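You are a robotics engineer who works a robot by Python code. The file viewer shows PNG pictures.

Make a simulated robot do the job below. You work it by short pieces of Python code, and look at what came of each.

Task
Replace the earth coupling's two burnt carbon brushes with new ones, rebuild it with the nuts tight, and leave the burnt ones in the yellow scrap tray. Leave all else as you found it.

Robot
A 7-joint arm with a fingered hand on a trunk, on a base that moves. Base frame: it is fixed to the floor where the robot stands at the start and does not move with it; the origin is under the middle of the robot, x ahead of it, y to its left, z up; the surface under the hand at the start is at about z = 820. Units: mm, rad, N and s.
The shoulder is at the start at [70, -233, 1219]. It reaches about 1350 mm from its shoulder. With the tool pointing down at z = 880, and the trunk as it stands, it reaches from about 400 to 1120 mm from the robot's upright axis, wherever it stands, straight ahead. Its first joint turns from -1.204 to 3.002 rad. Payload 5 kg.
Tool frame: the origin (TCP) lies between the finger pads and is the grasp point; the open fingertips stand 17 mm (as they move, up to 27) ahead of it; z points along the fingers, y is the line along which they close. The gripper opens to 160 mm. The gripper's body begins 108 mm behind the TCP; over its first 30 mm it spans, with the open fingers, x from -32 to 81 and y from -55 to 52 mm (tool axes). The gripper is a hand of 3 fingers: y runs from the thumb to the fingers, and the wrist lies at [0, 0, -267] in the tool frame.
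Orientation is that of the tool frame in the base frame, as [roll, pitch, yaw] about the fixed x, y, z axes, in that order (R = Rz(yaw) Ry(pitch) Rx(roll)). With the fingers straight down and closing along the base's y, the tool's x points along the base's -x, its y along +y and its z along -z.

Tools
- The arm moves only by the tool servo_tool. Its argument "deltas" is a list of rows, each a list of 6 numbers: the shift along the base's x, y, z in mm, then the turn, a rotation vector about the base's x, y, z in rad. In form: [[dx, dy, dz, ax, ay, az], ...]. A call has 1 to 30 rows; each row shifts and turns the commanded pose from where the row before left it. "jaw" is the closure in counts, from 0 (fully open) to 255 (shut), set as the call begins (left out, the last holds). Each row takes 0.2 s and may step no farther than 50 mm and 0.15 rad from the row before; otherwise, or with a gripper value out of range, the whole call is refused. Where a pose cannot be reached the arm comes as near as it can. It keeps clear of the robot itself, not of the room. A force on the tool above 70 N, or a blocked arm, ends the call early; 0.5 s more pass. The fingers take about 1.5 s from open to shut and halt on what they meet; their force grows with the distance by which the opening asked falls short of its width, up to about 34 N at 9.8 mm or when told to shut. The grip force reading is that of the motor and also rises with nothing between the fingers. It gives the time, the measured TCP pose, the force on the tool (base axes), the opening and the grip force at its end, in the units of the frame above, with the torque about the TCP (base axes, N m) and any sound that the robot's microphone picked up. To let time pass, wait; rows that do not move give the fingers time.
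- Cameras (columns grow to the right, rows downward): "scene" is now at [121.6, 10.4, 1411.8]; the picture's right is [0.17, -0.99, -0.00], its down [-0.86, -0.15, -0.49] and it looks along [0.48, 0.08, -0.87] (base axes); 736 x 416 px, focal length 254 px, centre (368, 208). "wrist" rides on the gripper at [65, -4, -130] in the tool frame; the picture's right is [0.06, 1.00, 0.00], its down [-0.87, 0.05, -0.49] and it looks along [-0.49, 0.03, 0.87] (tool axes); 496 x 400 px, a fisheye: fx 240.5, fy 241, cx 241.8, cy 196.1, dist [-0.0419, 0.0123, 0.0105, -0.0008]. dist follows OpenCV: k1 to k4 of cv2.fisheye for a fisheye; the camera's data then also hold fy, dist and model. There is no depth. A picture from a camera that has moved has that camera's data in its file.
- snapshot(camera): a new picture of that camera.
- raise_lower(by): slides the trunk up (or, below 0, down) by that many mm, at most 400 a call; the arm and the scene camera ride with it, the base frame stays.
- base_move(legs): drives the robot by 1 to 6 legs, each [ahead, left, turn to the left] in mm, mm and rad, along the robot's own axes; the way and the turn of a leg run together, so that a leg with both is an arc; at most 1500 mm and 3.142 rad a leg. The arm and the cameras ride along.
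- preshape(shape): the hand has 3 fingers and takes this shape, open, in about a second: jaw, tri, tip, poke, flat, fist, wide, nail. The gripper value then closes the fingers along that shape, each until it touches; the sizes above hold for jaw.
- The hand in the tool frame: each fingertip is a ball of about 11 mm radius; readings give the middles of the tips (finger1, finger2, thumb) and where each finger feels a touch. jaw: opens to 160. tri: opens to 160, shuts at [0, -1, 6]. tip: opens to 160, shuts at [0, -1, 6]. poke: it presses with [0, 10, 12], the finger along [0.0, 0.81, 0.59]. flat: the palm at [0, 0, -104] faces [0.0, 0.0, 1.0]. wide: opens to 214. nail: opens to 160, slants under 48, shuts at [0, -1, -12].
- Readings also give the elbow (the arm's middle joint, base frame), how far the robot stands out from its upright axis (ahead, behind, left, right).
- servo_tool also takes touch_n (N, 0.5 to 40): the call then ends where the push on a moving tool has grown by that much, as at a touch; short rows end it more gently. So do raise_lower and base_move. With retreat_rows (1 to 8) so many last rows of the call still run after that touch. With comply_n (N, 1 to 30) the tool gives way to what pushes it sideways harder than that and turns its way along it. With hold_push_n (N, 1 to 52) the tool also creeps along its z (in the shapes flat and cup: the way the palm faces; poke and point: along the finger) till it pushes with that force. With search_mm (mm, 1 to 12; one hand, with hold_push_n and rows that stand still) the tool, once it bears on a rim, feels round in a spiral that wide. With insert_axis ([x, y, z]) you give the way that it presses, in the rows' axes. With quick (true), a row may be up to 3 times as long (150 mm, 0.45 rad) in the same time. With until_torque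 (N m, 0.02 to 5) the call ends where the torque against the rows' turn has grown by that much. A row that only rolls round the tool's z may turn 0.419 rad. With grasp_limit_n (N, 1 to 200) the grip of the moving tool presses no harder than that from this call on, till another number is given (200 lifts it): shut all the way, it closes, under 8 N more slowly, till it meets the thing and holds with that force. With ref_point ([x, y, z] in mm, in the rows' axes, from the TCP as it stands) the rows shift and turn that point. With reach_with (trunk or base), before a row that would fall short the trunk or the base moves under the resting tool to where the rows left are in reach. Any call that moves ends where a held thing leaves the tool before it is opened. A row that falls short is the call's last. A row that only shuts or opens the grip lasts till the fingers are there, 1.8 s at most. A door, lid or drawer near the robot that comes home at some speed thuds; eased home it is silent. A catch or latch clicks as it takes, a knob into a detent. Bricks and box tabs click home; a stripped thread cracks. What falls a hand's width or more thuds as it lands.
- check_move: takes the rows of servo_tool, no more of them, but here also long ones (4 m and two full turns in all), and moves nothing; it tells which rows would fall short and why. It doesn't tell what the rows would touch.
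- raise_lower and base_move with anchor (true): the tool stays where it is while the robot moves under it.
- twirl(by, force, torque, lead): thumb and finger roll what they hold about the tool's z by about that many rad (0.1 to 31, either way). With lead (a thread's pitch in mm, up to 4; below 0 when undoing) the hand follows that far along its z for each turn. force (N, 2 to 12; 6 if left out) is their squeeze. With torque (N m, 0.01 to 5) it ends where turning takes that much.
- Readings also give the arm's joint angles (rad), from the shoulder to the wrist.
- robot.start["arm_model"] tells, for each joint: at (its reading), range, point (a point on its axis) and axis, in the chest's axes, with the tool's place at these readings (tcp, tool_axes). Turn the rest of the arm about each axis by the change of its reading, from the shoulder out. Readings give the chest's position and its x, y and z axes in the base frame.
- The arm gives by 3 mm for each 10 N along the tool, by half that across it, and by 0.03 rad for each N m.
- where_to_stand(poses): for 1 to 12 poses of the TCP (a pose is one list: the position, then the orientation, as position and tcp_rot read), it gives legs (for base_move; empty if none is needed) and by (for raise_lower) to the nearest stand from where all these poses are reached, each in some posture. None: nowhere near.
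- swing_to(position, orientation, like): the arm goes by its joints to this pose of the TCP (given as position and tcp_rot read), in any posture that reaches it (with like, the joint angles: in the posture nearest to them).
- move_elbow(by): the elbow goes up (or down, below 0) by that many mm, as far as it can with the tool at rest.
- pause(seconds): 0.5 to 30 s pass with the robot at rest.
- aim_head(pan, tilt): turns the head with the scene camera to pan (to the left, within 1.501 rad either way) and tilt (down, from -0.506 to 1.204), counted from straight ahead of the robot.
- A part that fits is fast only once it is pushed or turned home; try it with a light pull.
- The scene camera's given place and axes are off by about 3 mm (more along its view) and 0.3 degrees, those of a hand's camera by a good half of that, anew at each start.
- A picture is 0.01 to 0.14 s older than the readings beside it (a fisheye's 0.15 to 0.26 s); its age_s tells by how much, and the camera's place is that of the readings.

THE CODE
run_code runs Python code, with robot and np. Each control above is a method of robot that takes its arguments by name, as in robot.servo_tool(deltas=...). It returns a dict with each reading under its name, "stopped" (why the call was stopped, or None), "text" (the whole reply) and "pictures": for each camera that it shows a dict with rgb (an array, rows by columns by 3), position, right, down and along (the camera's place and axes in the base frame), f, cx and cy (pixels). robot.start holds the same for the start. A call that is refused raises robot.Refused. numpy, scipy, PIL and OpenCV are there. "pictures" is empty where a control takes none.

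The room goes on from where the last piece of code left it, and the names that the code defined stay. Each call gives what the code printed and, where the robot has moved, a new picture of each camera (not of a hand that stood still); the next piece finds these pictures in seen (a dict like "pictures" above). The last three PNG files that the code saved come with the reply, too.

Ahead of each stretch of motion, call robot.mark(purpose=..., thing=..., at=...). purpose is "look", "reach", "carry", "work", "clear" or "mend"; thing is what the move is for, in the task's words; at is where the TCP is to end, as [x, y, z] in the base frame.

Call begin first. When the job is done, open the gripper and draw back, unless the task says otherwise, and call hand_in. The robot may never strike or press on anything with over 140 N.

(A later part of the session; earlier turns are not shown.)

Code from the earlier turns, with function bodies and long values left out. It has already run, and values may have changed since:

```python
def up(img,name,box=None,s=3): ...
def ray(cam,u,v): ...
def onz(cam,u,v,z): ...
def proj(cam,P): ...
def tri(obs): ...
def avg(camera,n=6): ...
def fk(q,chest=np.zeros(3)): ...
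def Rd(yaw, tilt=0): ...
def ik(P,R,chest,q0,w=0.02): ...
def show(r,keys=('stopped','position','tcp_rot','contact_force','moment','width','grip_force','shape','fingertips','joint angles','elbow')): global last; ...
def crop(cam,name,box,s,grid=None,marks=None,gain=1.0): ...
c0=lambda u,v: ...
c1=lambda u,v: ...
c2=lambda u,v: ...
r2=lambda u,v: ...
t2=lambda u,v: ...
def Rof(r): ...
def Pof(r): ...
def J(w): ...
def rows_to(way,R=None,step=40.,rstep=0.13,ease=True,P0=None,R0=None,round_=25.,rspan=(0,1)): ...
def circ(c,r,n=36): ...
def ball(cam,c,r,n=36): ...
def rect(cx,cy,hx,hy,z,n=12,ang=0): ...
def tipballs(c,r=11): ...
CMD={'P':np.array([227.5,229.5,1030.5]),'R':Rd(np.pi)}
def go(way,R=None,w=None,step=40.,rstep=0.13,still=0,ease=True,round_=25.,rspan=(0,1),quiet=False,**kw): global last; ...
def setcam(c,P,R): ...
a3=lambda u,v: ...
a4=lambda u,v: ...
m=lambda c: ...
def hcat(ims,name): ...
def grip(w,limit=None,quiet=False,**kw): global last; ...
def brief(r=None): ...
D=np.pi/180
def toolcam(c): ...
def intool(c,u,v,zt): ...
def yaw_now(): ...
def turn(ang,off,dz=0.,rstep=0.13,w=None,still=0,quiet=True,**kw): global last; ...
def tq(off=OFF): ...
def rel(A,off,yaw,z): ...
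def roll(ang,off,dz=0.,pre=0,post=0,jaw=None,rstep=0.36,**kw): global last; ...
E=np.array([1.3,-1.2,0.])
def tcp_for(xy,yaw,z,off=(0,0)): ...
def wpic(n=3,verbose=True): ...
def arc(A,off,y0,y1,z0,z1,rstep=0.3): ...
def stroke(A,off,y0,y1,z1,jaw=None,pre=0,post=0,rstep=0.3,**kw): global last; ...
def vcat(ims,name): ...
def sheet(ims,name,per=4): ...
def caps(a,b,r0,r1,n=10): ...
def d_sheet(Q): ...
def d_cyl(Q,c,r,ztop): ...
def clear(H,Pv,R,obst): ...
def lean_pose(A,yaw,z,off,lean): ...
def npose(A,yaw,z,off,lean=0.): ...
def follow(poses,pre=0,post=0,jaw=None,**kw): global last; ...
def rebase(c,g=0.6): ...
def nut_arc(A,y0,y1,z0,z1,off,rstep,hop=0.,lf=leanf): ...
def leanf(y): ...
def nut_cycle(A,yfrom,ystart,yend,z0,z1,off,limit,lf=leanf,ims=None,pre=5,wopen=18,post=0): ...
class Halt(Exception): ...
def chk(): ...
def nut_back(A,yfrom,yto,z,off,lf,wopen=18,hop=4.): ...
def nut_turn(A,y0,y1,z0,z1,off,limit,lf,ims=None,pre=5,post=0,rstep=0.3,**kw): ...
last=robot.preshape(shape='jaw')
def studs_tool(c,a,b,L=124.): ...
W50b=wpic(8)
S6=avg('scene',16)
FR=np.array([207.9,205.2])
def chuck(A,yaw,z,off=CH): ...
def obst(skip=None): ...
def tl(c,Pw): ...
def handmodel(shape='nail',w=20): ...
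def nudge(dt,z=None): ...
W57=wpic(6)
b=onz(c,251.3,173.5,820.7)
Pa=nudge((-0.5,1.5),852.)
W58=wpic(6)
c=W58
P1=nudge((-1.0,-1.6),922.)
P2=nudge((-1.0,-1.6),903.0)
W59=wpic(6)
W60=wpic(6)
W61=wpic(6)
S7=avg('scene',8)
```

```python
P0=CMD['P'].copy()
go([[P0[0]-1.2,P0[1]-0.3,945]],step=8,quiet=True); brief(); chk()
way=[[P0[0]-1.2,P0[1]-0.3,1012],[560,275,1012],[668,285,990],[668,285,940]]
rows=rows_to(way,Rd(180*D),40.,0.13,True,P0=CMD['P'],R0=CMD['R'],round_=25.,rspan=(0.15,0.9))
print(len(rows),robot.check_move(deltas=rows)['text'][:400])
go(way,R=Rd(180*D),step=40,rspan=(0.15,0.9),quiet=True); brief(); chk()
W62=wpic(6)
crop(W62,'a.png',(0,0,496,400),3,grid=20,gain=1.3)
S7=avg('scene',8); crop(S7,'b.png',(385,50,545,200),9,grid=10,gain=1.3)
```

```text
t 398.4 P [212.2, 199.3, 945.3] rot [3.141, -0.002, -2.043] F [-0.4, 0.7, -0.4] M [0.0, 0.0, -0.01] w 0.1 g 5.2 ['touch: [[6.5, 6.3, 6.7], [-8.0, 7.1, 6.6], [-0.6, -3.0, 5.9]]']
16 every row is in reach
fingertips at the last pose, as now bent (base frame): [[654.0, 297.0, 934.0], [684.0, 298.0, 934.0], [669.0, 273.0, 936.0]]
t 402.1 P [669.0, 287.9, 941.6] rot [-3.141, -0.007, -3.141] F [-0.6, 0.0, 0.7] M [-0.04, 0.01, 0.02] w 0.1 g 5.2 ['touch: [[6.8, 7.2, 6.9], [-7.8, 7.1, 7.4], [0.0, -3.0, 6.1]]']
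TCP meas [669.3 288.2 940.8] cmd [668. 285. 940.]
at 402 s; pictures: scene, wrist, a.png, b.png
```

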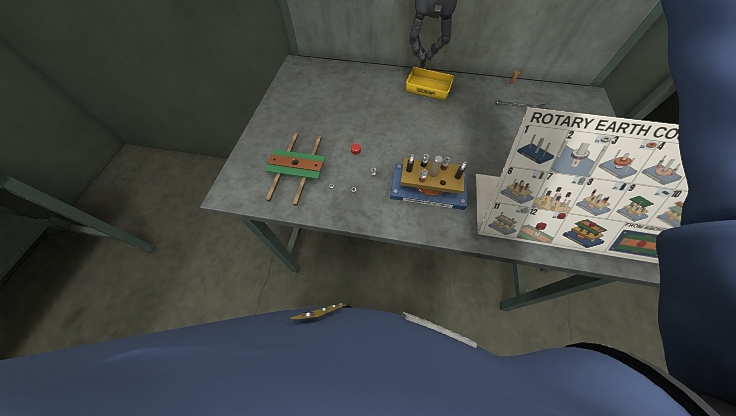

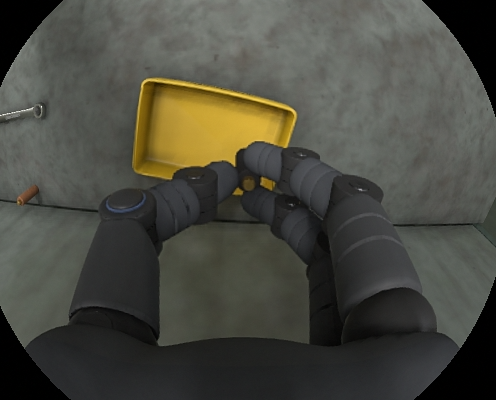

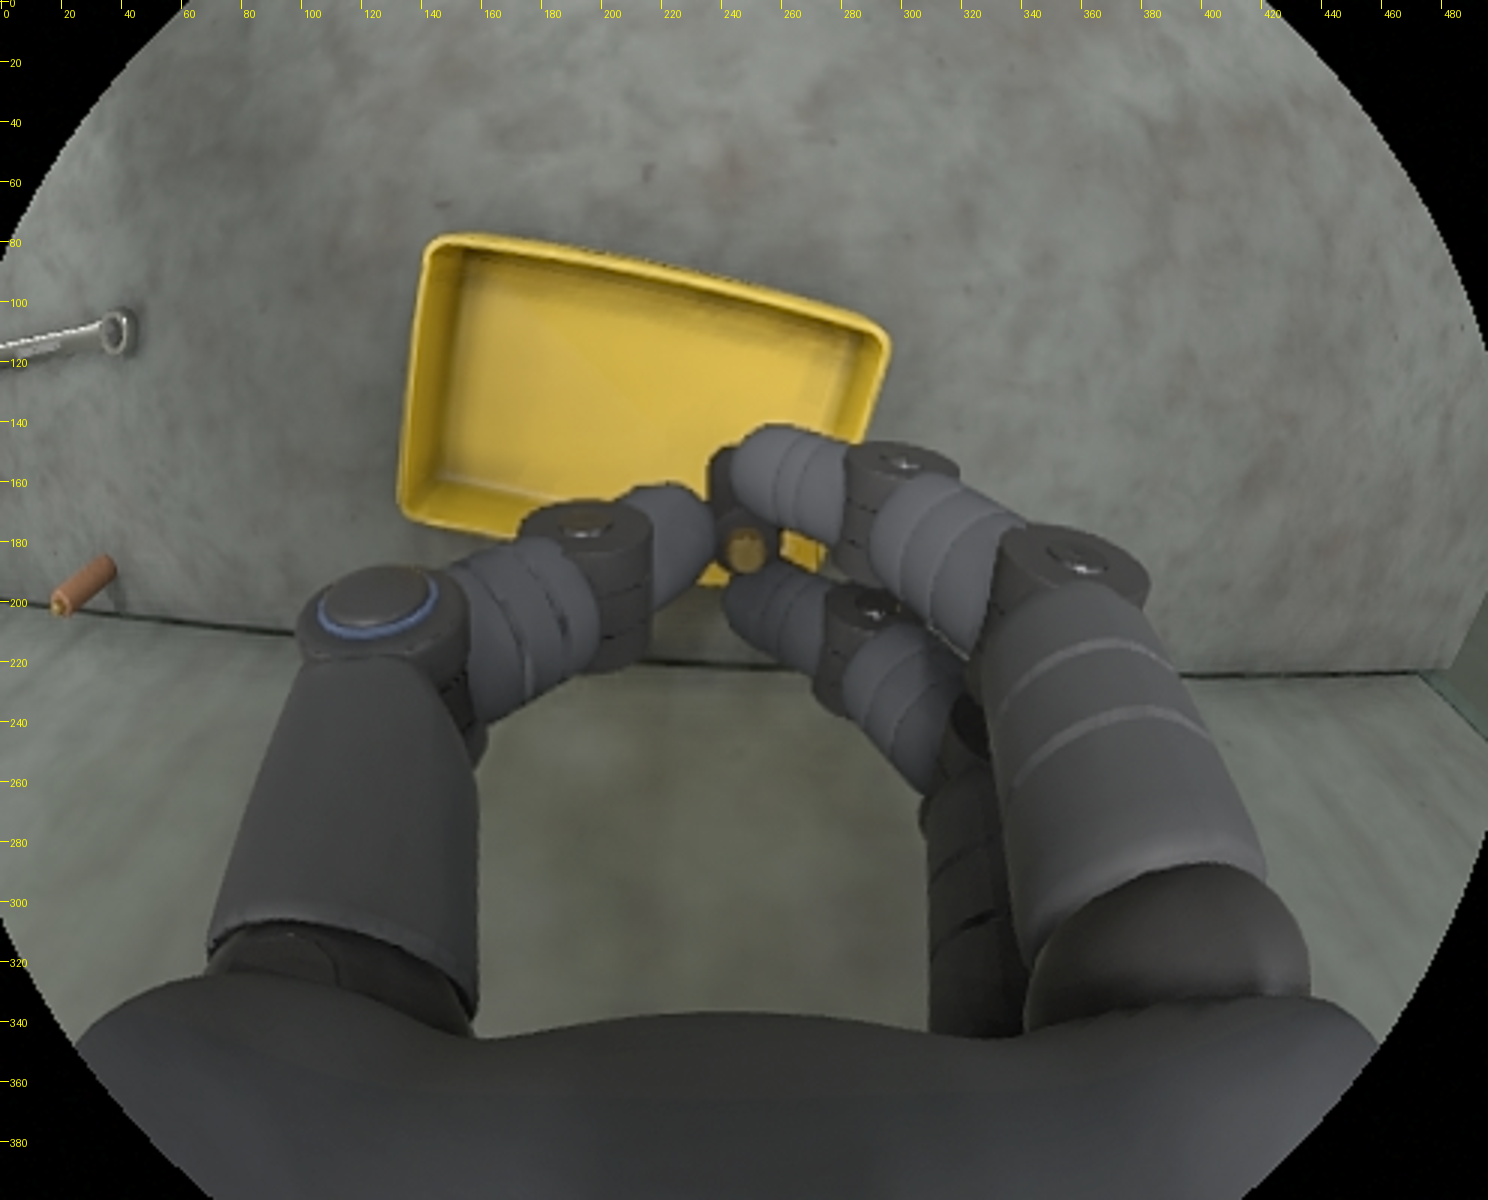

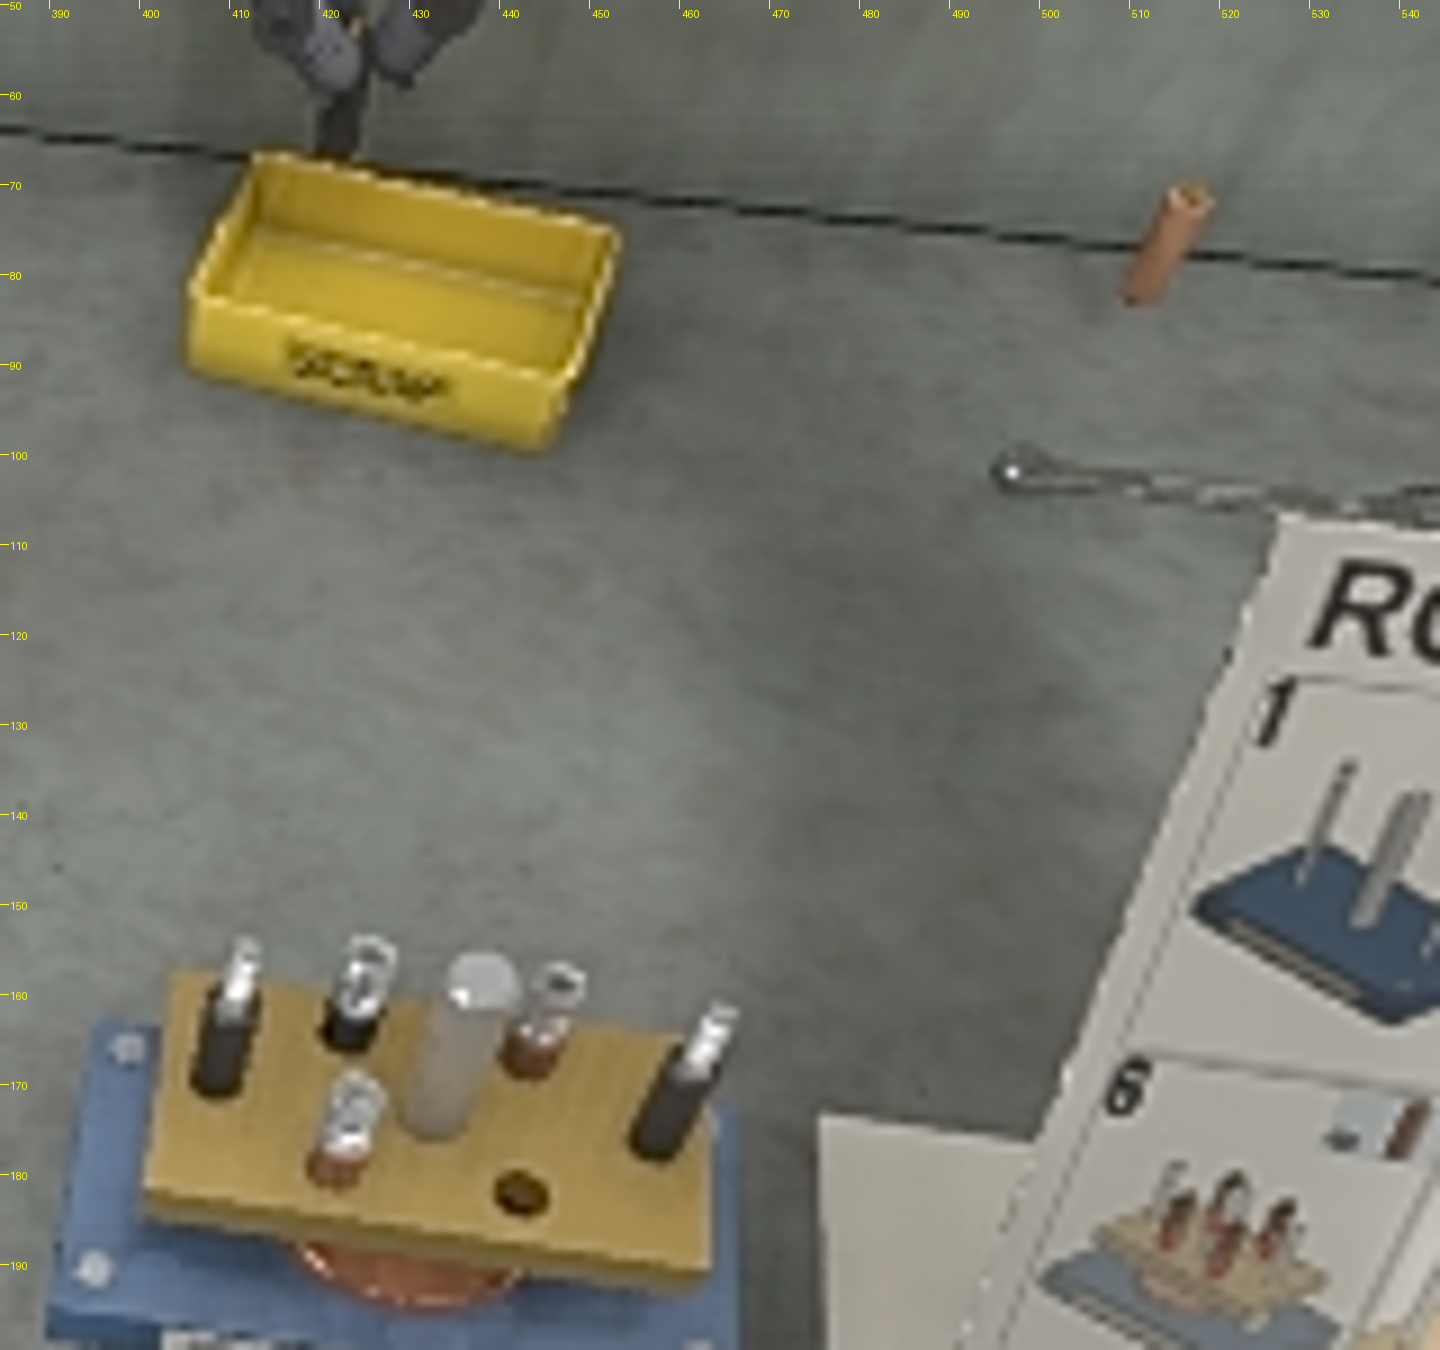

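```python
c=W62
for uv in [(143,79),(296,112),(133,170)]: print('tray',onz(c,*uv,857).round(1))
for uv in [(60,206),(230,221),(400,224.5),(470,223)]: print('edge',onz(c,*uv,820.7).round(1))
print('brush foot',onz(c,34.5,188.5,820.7).round(1), tri([(c,19.5,202.3),(S7,517.3,70.5)]),tri([(c,34.5,188.5),(S7,511.3,82)]))
crop(c,'a.png',(5,175,55,215),24,grid=5,gain=1.5)
go([[670,278,905],[670,278,880]],step=14,round_=8,quiet=True); chk()
go([[670,278,862]],step=2.5,ease=False,touch_n=1.2,quiet=True); brief()
W63=wpic(4)
crop(W63,'b.png',(100,60,400,300),5,grid=20,gain=1.3)
```

```text
tray [608.8 194.9 857. ]
tray [635.4 336.2 857. ]
tray [701.2 177.7 857. ]
edge [781.1   9.1 820.7]
edge [782.1 281.4 820.7]
edge [779.8 543.7 820.7]
edge [777.8 760.8 820.7]
brush foot [752.5 -44.8 820.7] (array([754.172, -42.508, 864.953]), [1.9, 1.9]) (array([751.345, -41.98 , 823.77 ]), [0.8, 0.8])
t 405.6 P [671.0, 280.2, 871.4] rot [-3.141, -0.007, -3.141] F [-0.7, 0.0, 0.2] M [0.0, 0.02, 0.0] w 0.1 g 5.3 ['touch: [[6.7, 7.4, 6.5], [-8.0, 7.5, 7.3], [0.2, -2.9, 6.5]]', "stopped in row 6: the force on the tool changed by as much as was asked; the commanded pose now lies on the row's line, as far along as the tool got"]
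TCP meas [671.4 279.4 871.2] cmd [671.  280.2 871.4]
at 406 s; pictures: scene, wrist, a.png, b.png
```

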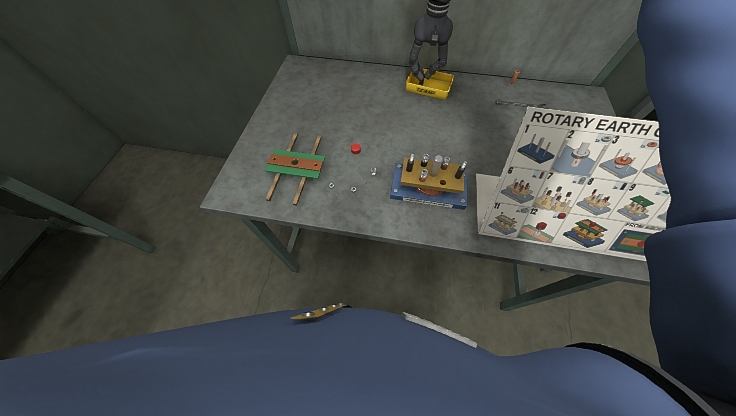

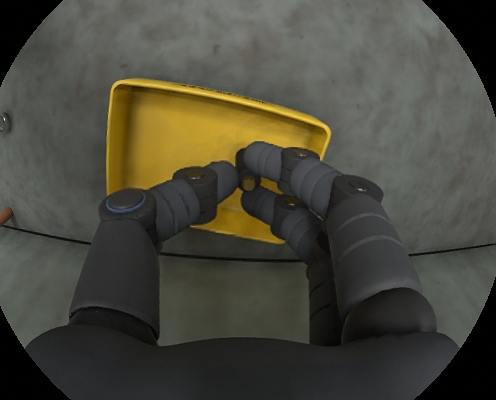

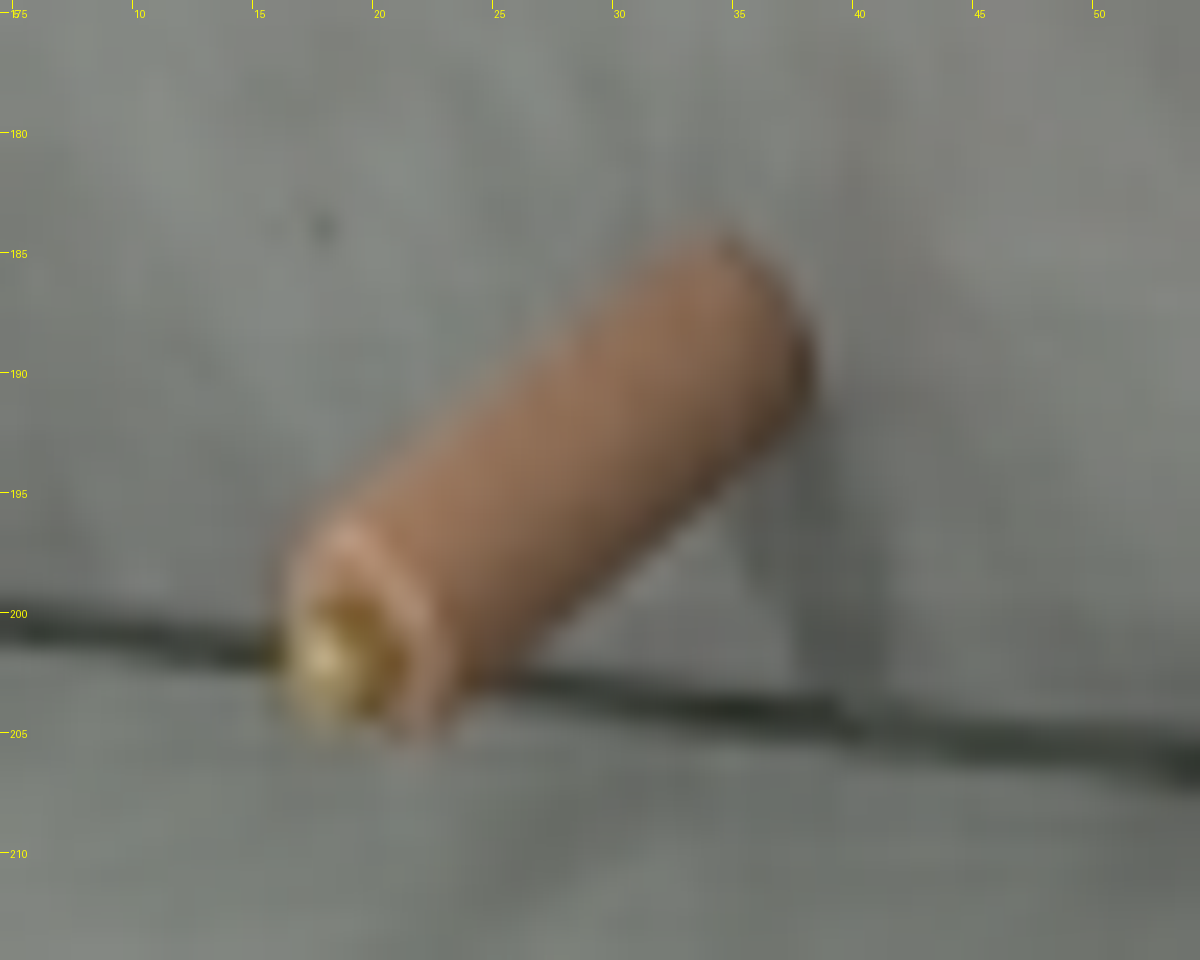

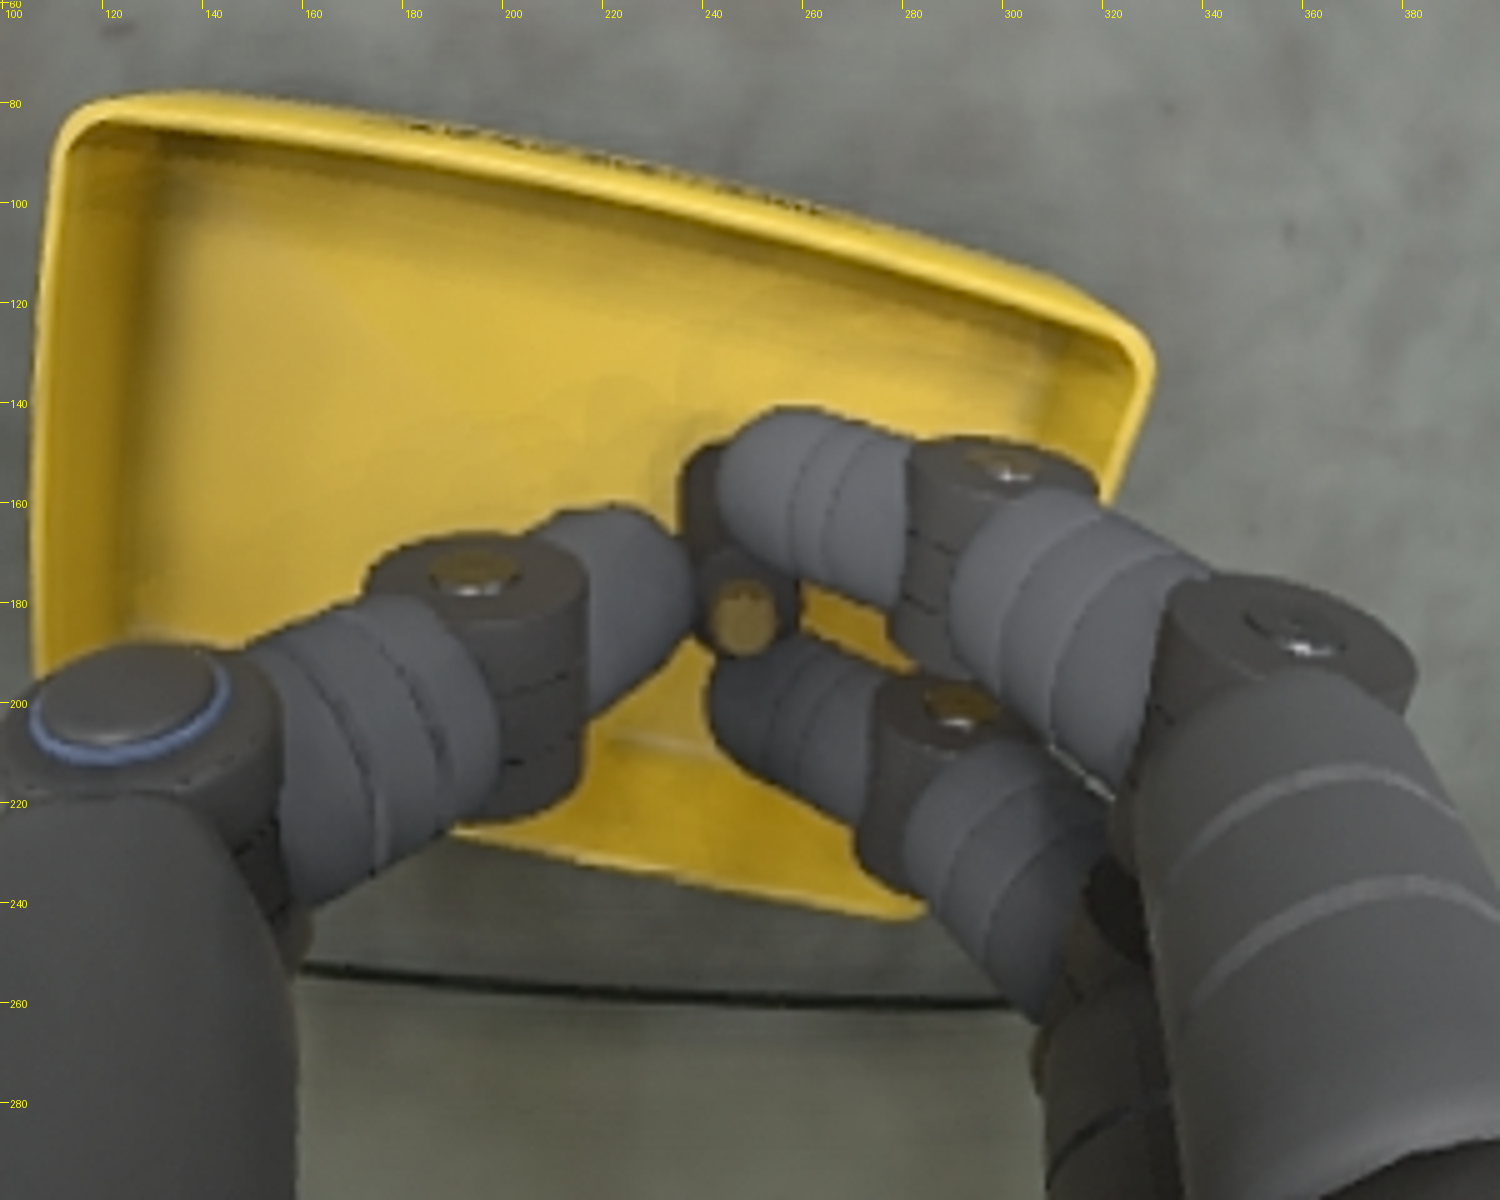

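```python
CMD['P']=np.array([670,278,870.5])
robot.mark(purpose='clear',thing='first burnt brush',at=[670.,278.,915.])
grip(24,quiet=True); brief()
W64=wpic(4)
crop(W64,'b.png',(180,110,320,240),8,grid=20,gain=1.3)
c=W50b; P,R=c['Pm']+[-4,1,2.5],c['R']
mk=[]
for x in (-35,-45,-55,35):
    mk.append(np.array([P+R@np.array([x,0,z]) for z in (-100,-150,-200,-250,-300)]))
for z in (-108,-140,-167,-200,-267): mk.append(np.array([P+R@np.array([x,0,z]) for x in (-60,60)]))
crop(S6,'a.png',(410,0,540,185),8,grid=10,gain=1.6,marks=mk)
```

```text
t 406.5 P [671.1, 280.2, 871.7] rot [-3.141, -0.007, -3.141] F [0.8, -0.2, 1.2] M [0.02, -0.02, 0.03] w 25.1 g 0.1 ['mean force: [0.29, -0.08, -0.36]']
TCP meas [671.4 279.4 871.5] cmd [670.  278.  870.5]
at 407 s; pictures: scene, wrist, b.png, a.png
```

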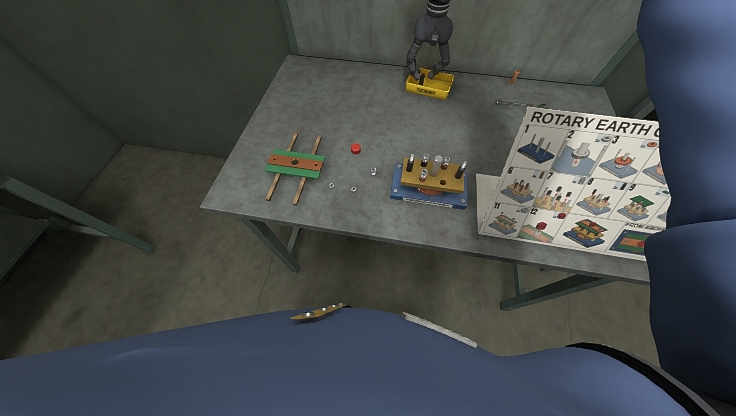

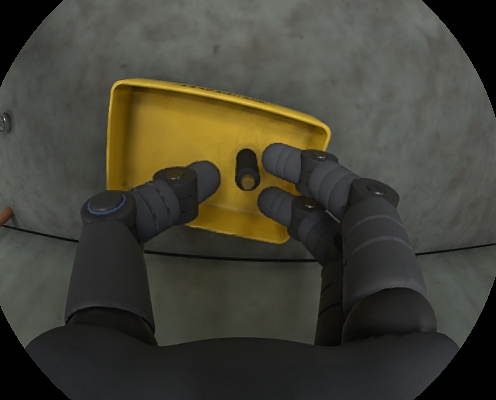

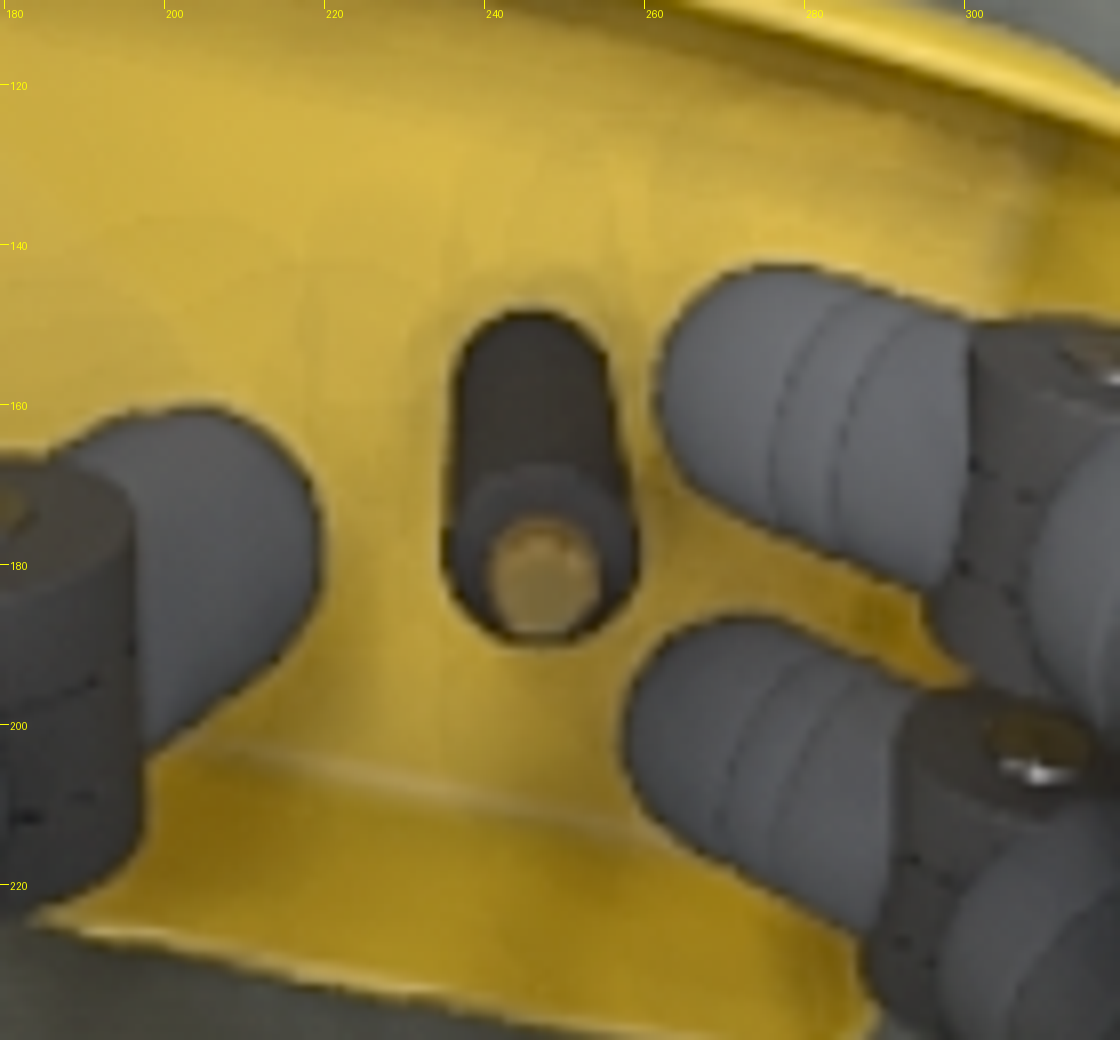

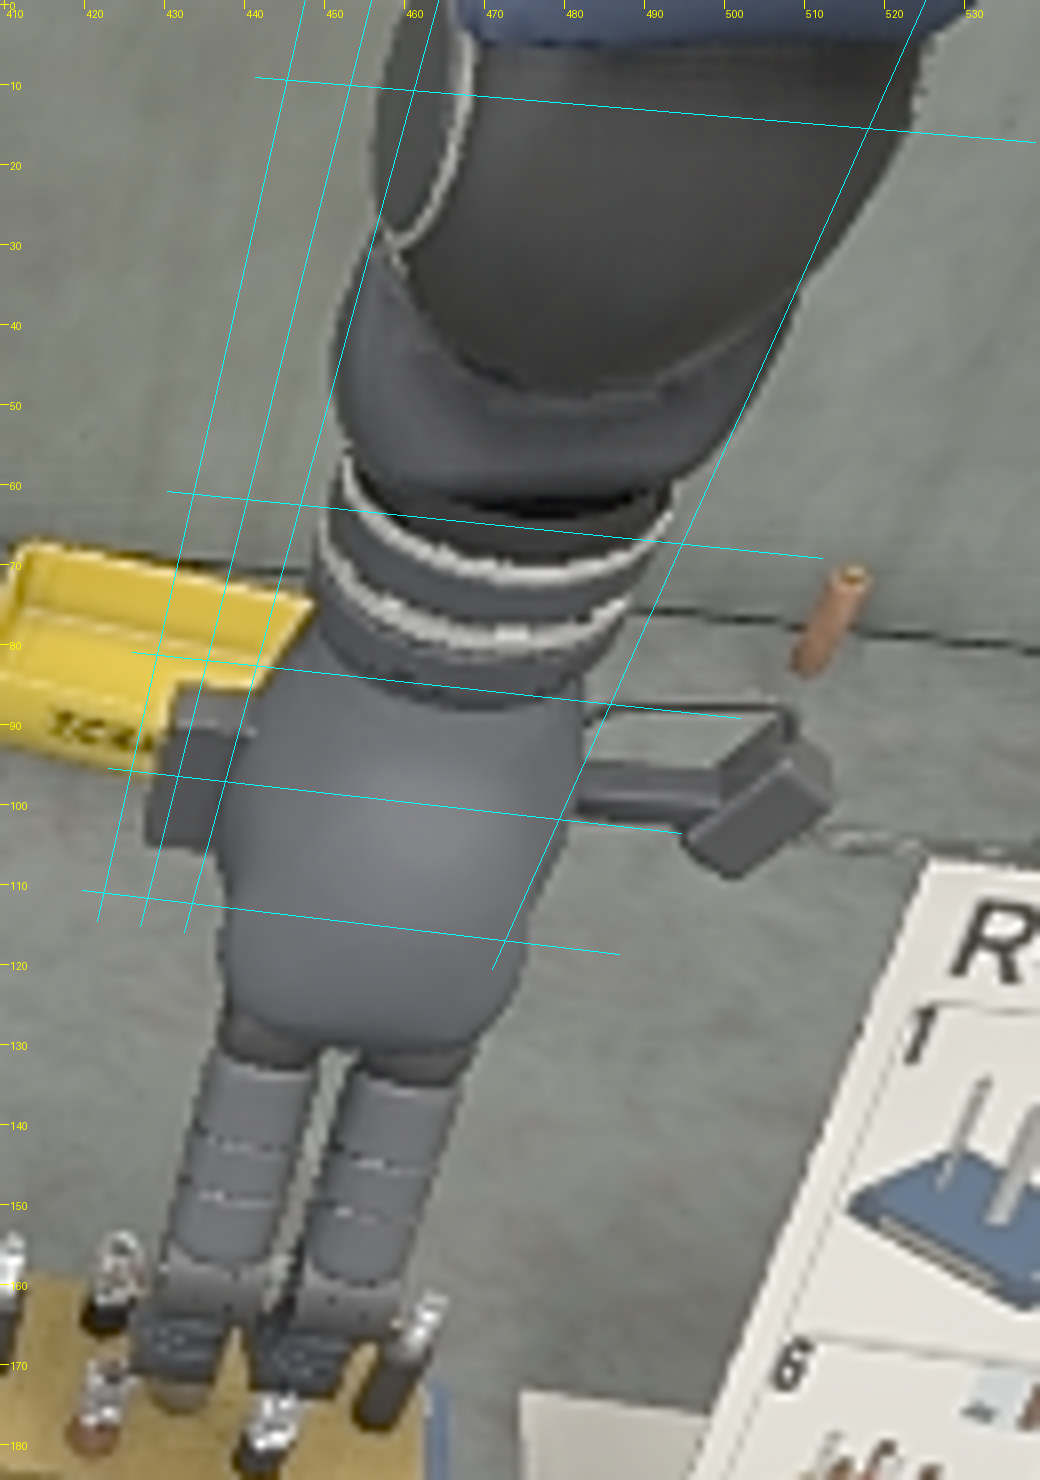

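```python
G=np.array([0,4.0,6.3])
def gpose(A,zg,yaw,tilt,g=G):
    R=Rd(yaw,tilt); return np.r_[A[:2],zg]-R@(g-E),R
def hm(w):
    H=handmodel('jaw',w); H['box']=np.array([[-50,y,z,0] for y in(-12,12) for z in(-125,-160)]); return H
NB1=np.array([752.,-43.])
wall=lambda Q:781-Q[:,0]
for t in (9,10,11,12):
    Pv,R=gpose(NB1,857,180*D,t*D); Pv=Pv-R@E
    print(t,{n:round(float((wall(Pv+a[:,:3]@R.T)-a[:,3]).min()),1) for n,a in hm(20).items()})
for yw in (243,246,249,252,255):
    for w in (1,14):
        best={}
        for zg in (960,945,930,915,903):
            Pv,R=gpose(FR,zg,yw*D,11*D); Pv=Pv-R@E
            for k,v in clear(hm(w),Pv,R,obst('FR')).items():
                if v[0]<best.get(k,(12,))[0]: best[k]=v+(zg,)
        print(yw,w,best)
```

```text
9 {'thumb': 17.5, 'f1': 33.3, 'f2': 3.7, 'cam': 75.5, 'palm': 3.3, 'box': 0.2}
10 {'thumb': 17.5, 'f1': 33.2, 'f2': 3.7, 'cam': 77.9, 'palm': 5.9, 'box': 2.6}
11 {'thumb': 17.5, 'f1': 33.2, 'f2': 3.7, 'cam': 80.4, 'palm': 8.6, 'box': 5.0}
12 {'thumb': 17.6, 'f1': 33.1, 'f2': 3.8, 'cam': 82.8, 'palm': 11.2, 'box': 7.4}
243 1 {'shaft': (4.5, 'f2', 945), 'studR': (-2.4, 'thumb', 903), 'spR': (0.2, 'thumb', 903), 'BR': (9.7, 'thumb', 903)}
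243 14 {'shaft': (9.2, 'f2', 945), 'studR': (-1.0, 'thumb', 915), 'spR': (-1.5, 'thumb', 903), 'BR': (7.0, 'thumb', 903)}
246 1 {'shaft': (5.3, 'f2', 945), 'studR': (-0.2, 'thumb', 903), 'spR': (1.4, 'thumb', 903), 'BR': (8.2, 'thumb', 903)}
246 14 {'shaft': (10.2, 'f2', 945), 'studR': (1.2, 'thumb', 915), 'spR': (0.1, 'thumb', 903), 'BR': (5.3, 'thumb', 903)}
249 1 {'shaft': (6.1, 'f2', 945), 'studR': (2.0, 'thumb', 903), 'spR': (2.8, 'thumb', 903), 'BR': (6.7, 'thumb', 903)}
249 14 {'shaft': (11.2, 'f2', 930), 'studR': (3.4, 'thumb', 915), 'spR': (1.9, 'thumb', 903), 'BR': (3.6, 'thumb', 903)}
252 1 {'shaft': (6.9, 'f2', 945), 'studR': (4.1, 'thumb', 903), 'spR': (4.2, 'thumb', 903), 'BR': (5.3, 'thumb', 903)}
252 14 {'shaft': (11.2, 'thumb', 945), 'studR': (5.6, 'thumb', 915), 'BR': (1.9, 'thumb', 903), 'spR': (3.6, 'thumb', 903)}
255 1 {'shaft': (7.7, 'f2', 945), 'studR': (6.1, 'thumb', 903), 'spR': (5.6, 'thumb', 903), 'BR': (3.9, 'thumb', 903)}
255 14 {'shaft': (10.1, 'thumb', 945), 'studR': (7.6, 'thumb', 915), 'BR': (0.4, 'thumb', 903), 'spR': (5.4, 'thumb', 903)}
at 407 s; pictures: none, as the robot has not moved
```

```python
go([[670,278,900]],step=14,quiet=True); chk()
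Pg,Rg=gpose(NB1,857,180*D,11*D); print(Pg)
robot.mark(purpose='reach',thing='first new brush',at=[float(x) for x in Pg])
Ph=Pg+[-18,0,34]
way=[[672,270,925],[Ph[0]-8,Ph[1]+30,925],Ph]
rows=rows_to(way,Rg,40.,0.13,True,P0=CMD['P'],R0=CMD['R'],round_=20.,rspan=(0.05,0.7))
print(len(rows),robot.check_move(deltas=rows)['text'][:400])
go(way,R=Rg,w=28,step=40,round_=20,rspan=(0.05,0.7),quiet=True); brief(); chk()
W65=wpic(6)
crop(W65,'a.png',(170,130,330,260),9,grid=10,gain=1.5,marks=[circ(np.r_[NB1,z],7.5) for z in (820.7,863)])
S8=avg('scene',8); crop(S8,'b.png',(470,0,590,110),12,grid=10,gain=1.5)
```

```text
[749.522 -48.2   862.936]
11 every row is in reach
fingertips at the last pose, as now bent (base frame): [[719.0, -24.0, 889.0], [749.0, -24.0, 894.0], [733.0, -71.0, 894.0]]
t 410.3 P [732.3, -47.6, 899.3] rot [-3.14, 0.19, 3.138] F [0.8, 0.6, -0.2] M [-0.02, 0.0, -0.02] w 28.5 g 0.1 []
TCP meas [732.3 -47.7 899.3] cmd [731.5 -48.2 896.9]
at 410 s; pictures: scene, wrist, a.png, b.png
```

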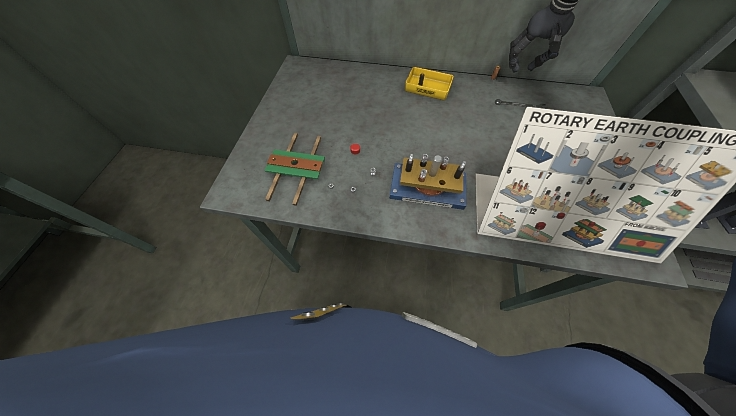

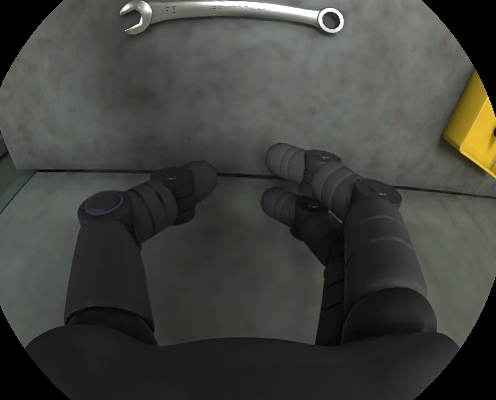

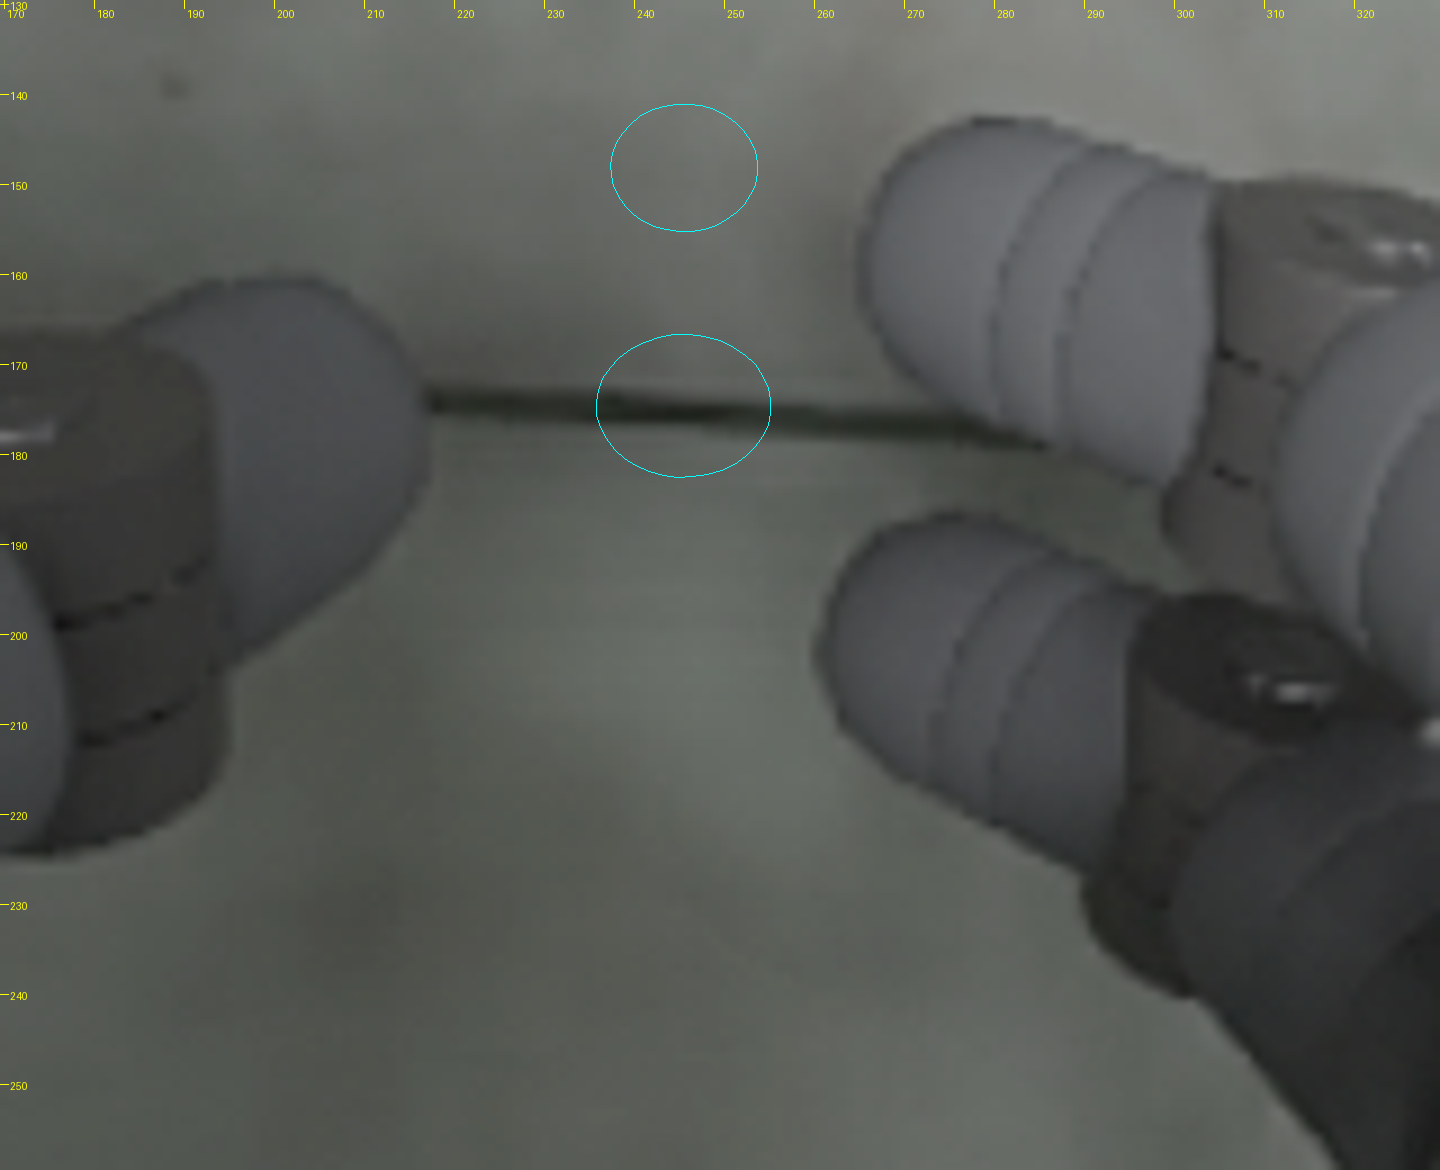

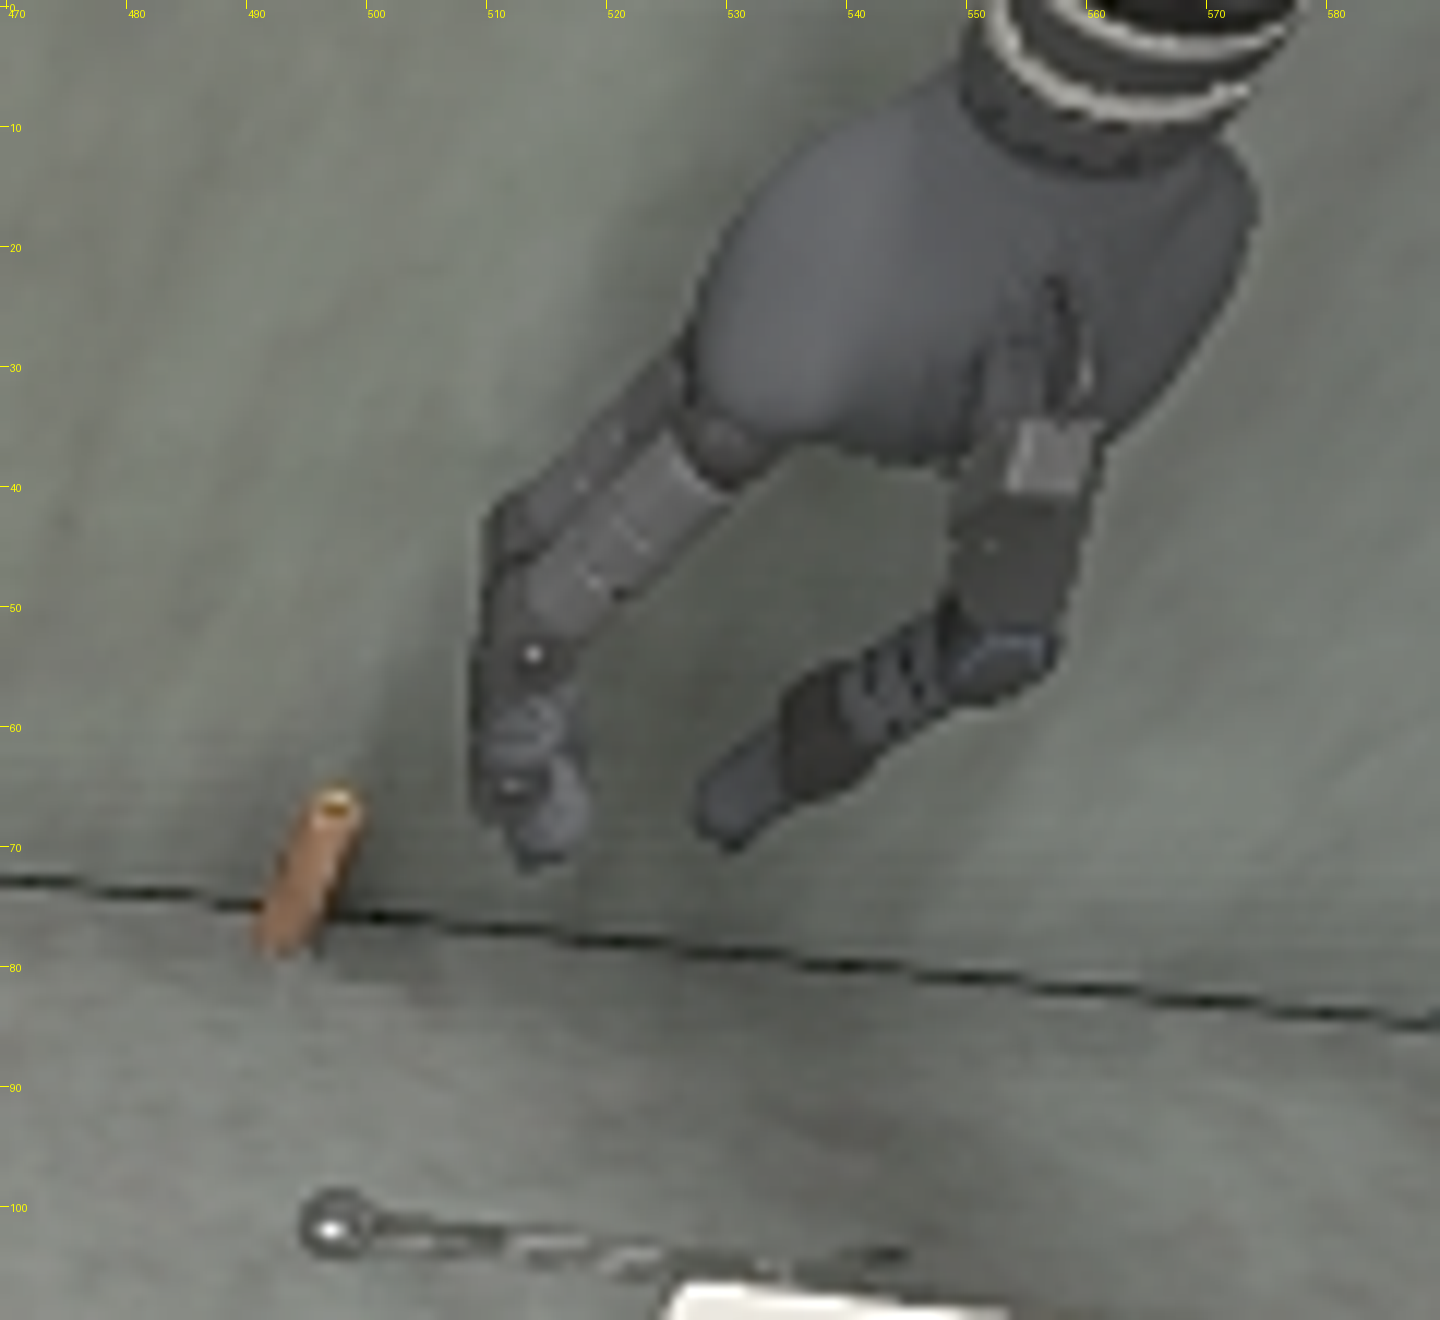

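```python
S8=avg('scene',16)
print(last['text'][-600:])
hcat([crop(S7,None,(480,55,530,95),20,grid=5,gain=1.3),crop(S8,None,(480,55,530,95),20,grid=5,gain=1.3)],'a.png')
for S,f,t in ((S7,(511.3,82.3),(517,71.8)),(S8,(492.8,77.7),(497.5,67.2))):
    print(onz(S,*f,818.2).round(1),onz(S,*t,861).round(1),S['position'])
for uv in [(470,72.7),(520,77.8),(580,84)]: print('wall line',onz(S8,*uv,818.2).round(1))
for uv in [(220,174.2),(260,176.2),(420,189),(60,170.5)]: print('wall line wrist',onz(W65,*uv,820.7).round(1))
crop(W65,'b.png',(250,120,420,260),9,grid=10,gain=1.8)
crop(S8,'c.png',(0,0,736,416),2,grid=50)
```

```text
e: [0.8, 0.6, -0.2]
moment: [-0.02, 0.0, -0.02]
width: 28.5
grip_force: 0.1
shape: jaw
fingertips: [[15.5, 25.4, 5.8], [-14.3, 25.1, 6.5], [0.2, -26.2, 3.6]]
joint angles: [1.854, 0.51, -2.157, 1.066, -1.124, 0.314, 0.616]
elbow: [250.1, -162.2, 1344.8]
joints allow a turn about the tool's z of: [2.618, -3.84]
trunk travel left (down, up): [-612.0, 328.0]
robot x, y, heading: [-312.2, 316.5, 0.009]
stands out: [1073.0, 280.0, 280.0, 584.0]
chest position: [-307.9, 308.4, 1219.7]
chest axes: [[0.9999, 0.009, -0.0057], [-0.009, 1.0, 0.0039], [0.0057, -0.0039, 1.0]]
head pan, tilt: [0.169, 1.054]
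[759.7 -46.  818.2] [756.4 -45.1 861. ] [-190.6  322.5 1414.6]
[774.8  18.3 818.2] [771.1  19.6 861. ] [-191.2  319.7 1414.3]
wall line [791.6 102.3 818.2]
wall line [791.5 -82.3 818.2]
wall line [ 791.  -295.5  818.2]
wall line wrist [782.7 -66.2 820.7]
wall line wrist [782.5 -26.6 820.7]
wall line wrist [781.9 184.1 820.7]
wall line wrist [ 783.6 -270.9  820.7]
at 410 s; pictures: a.png, b.png, c.png
```

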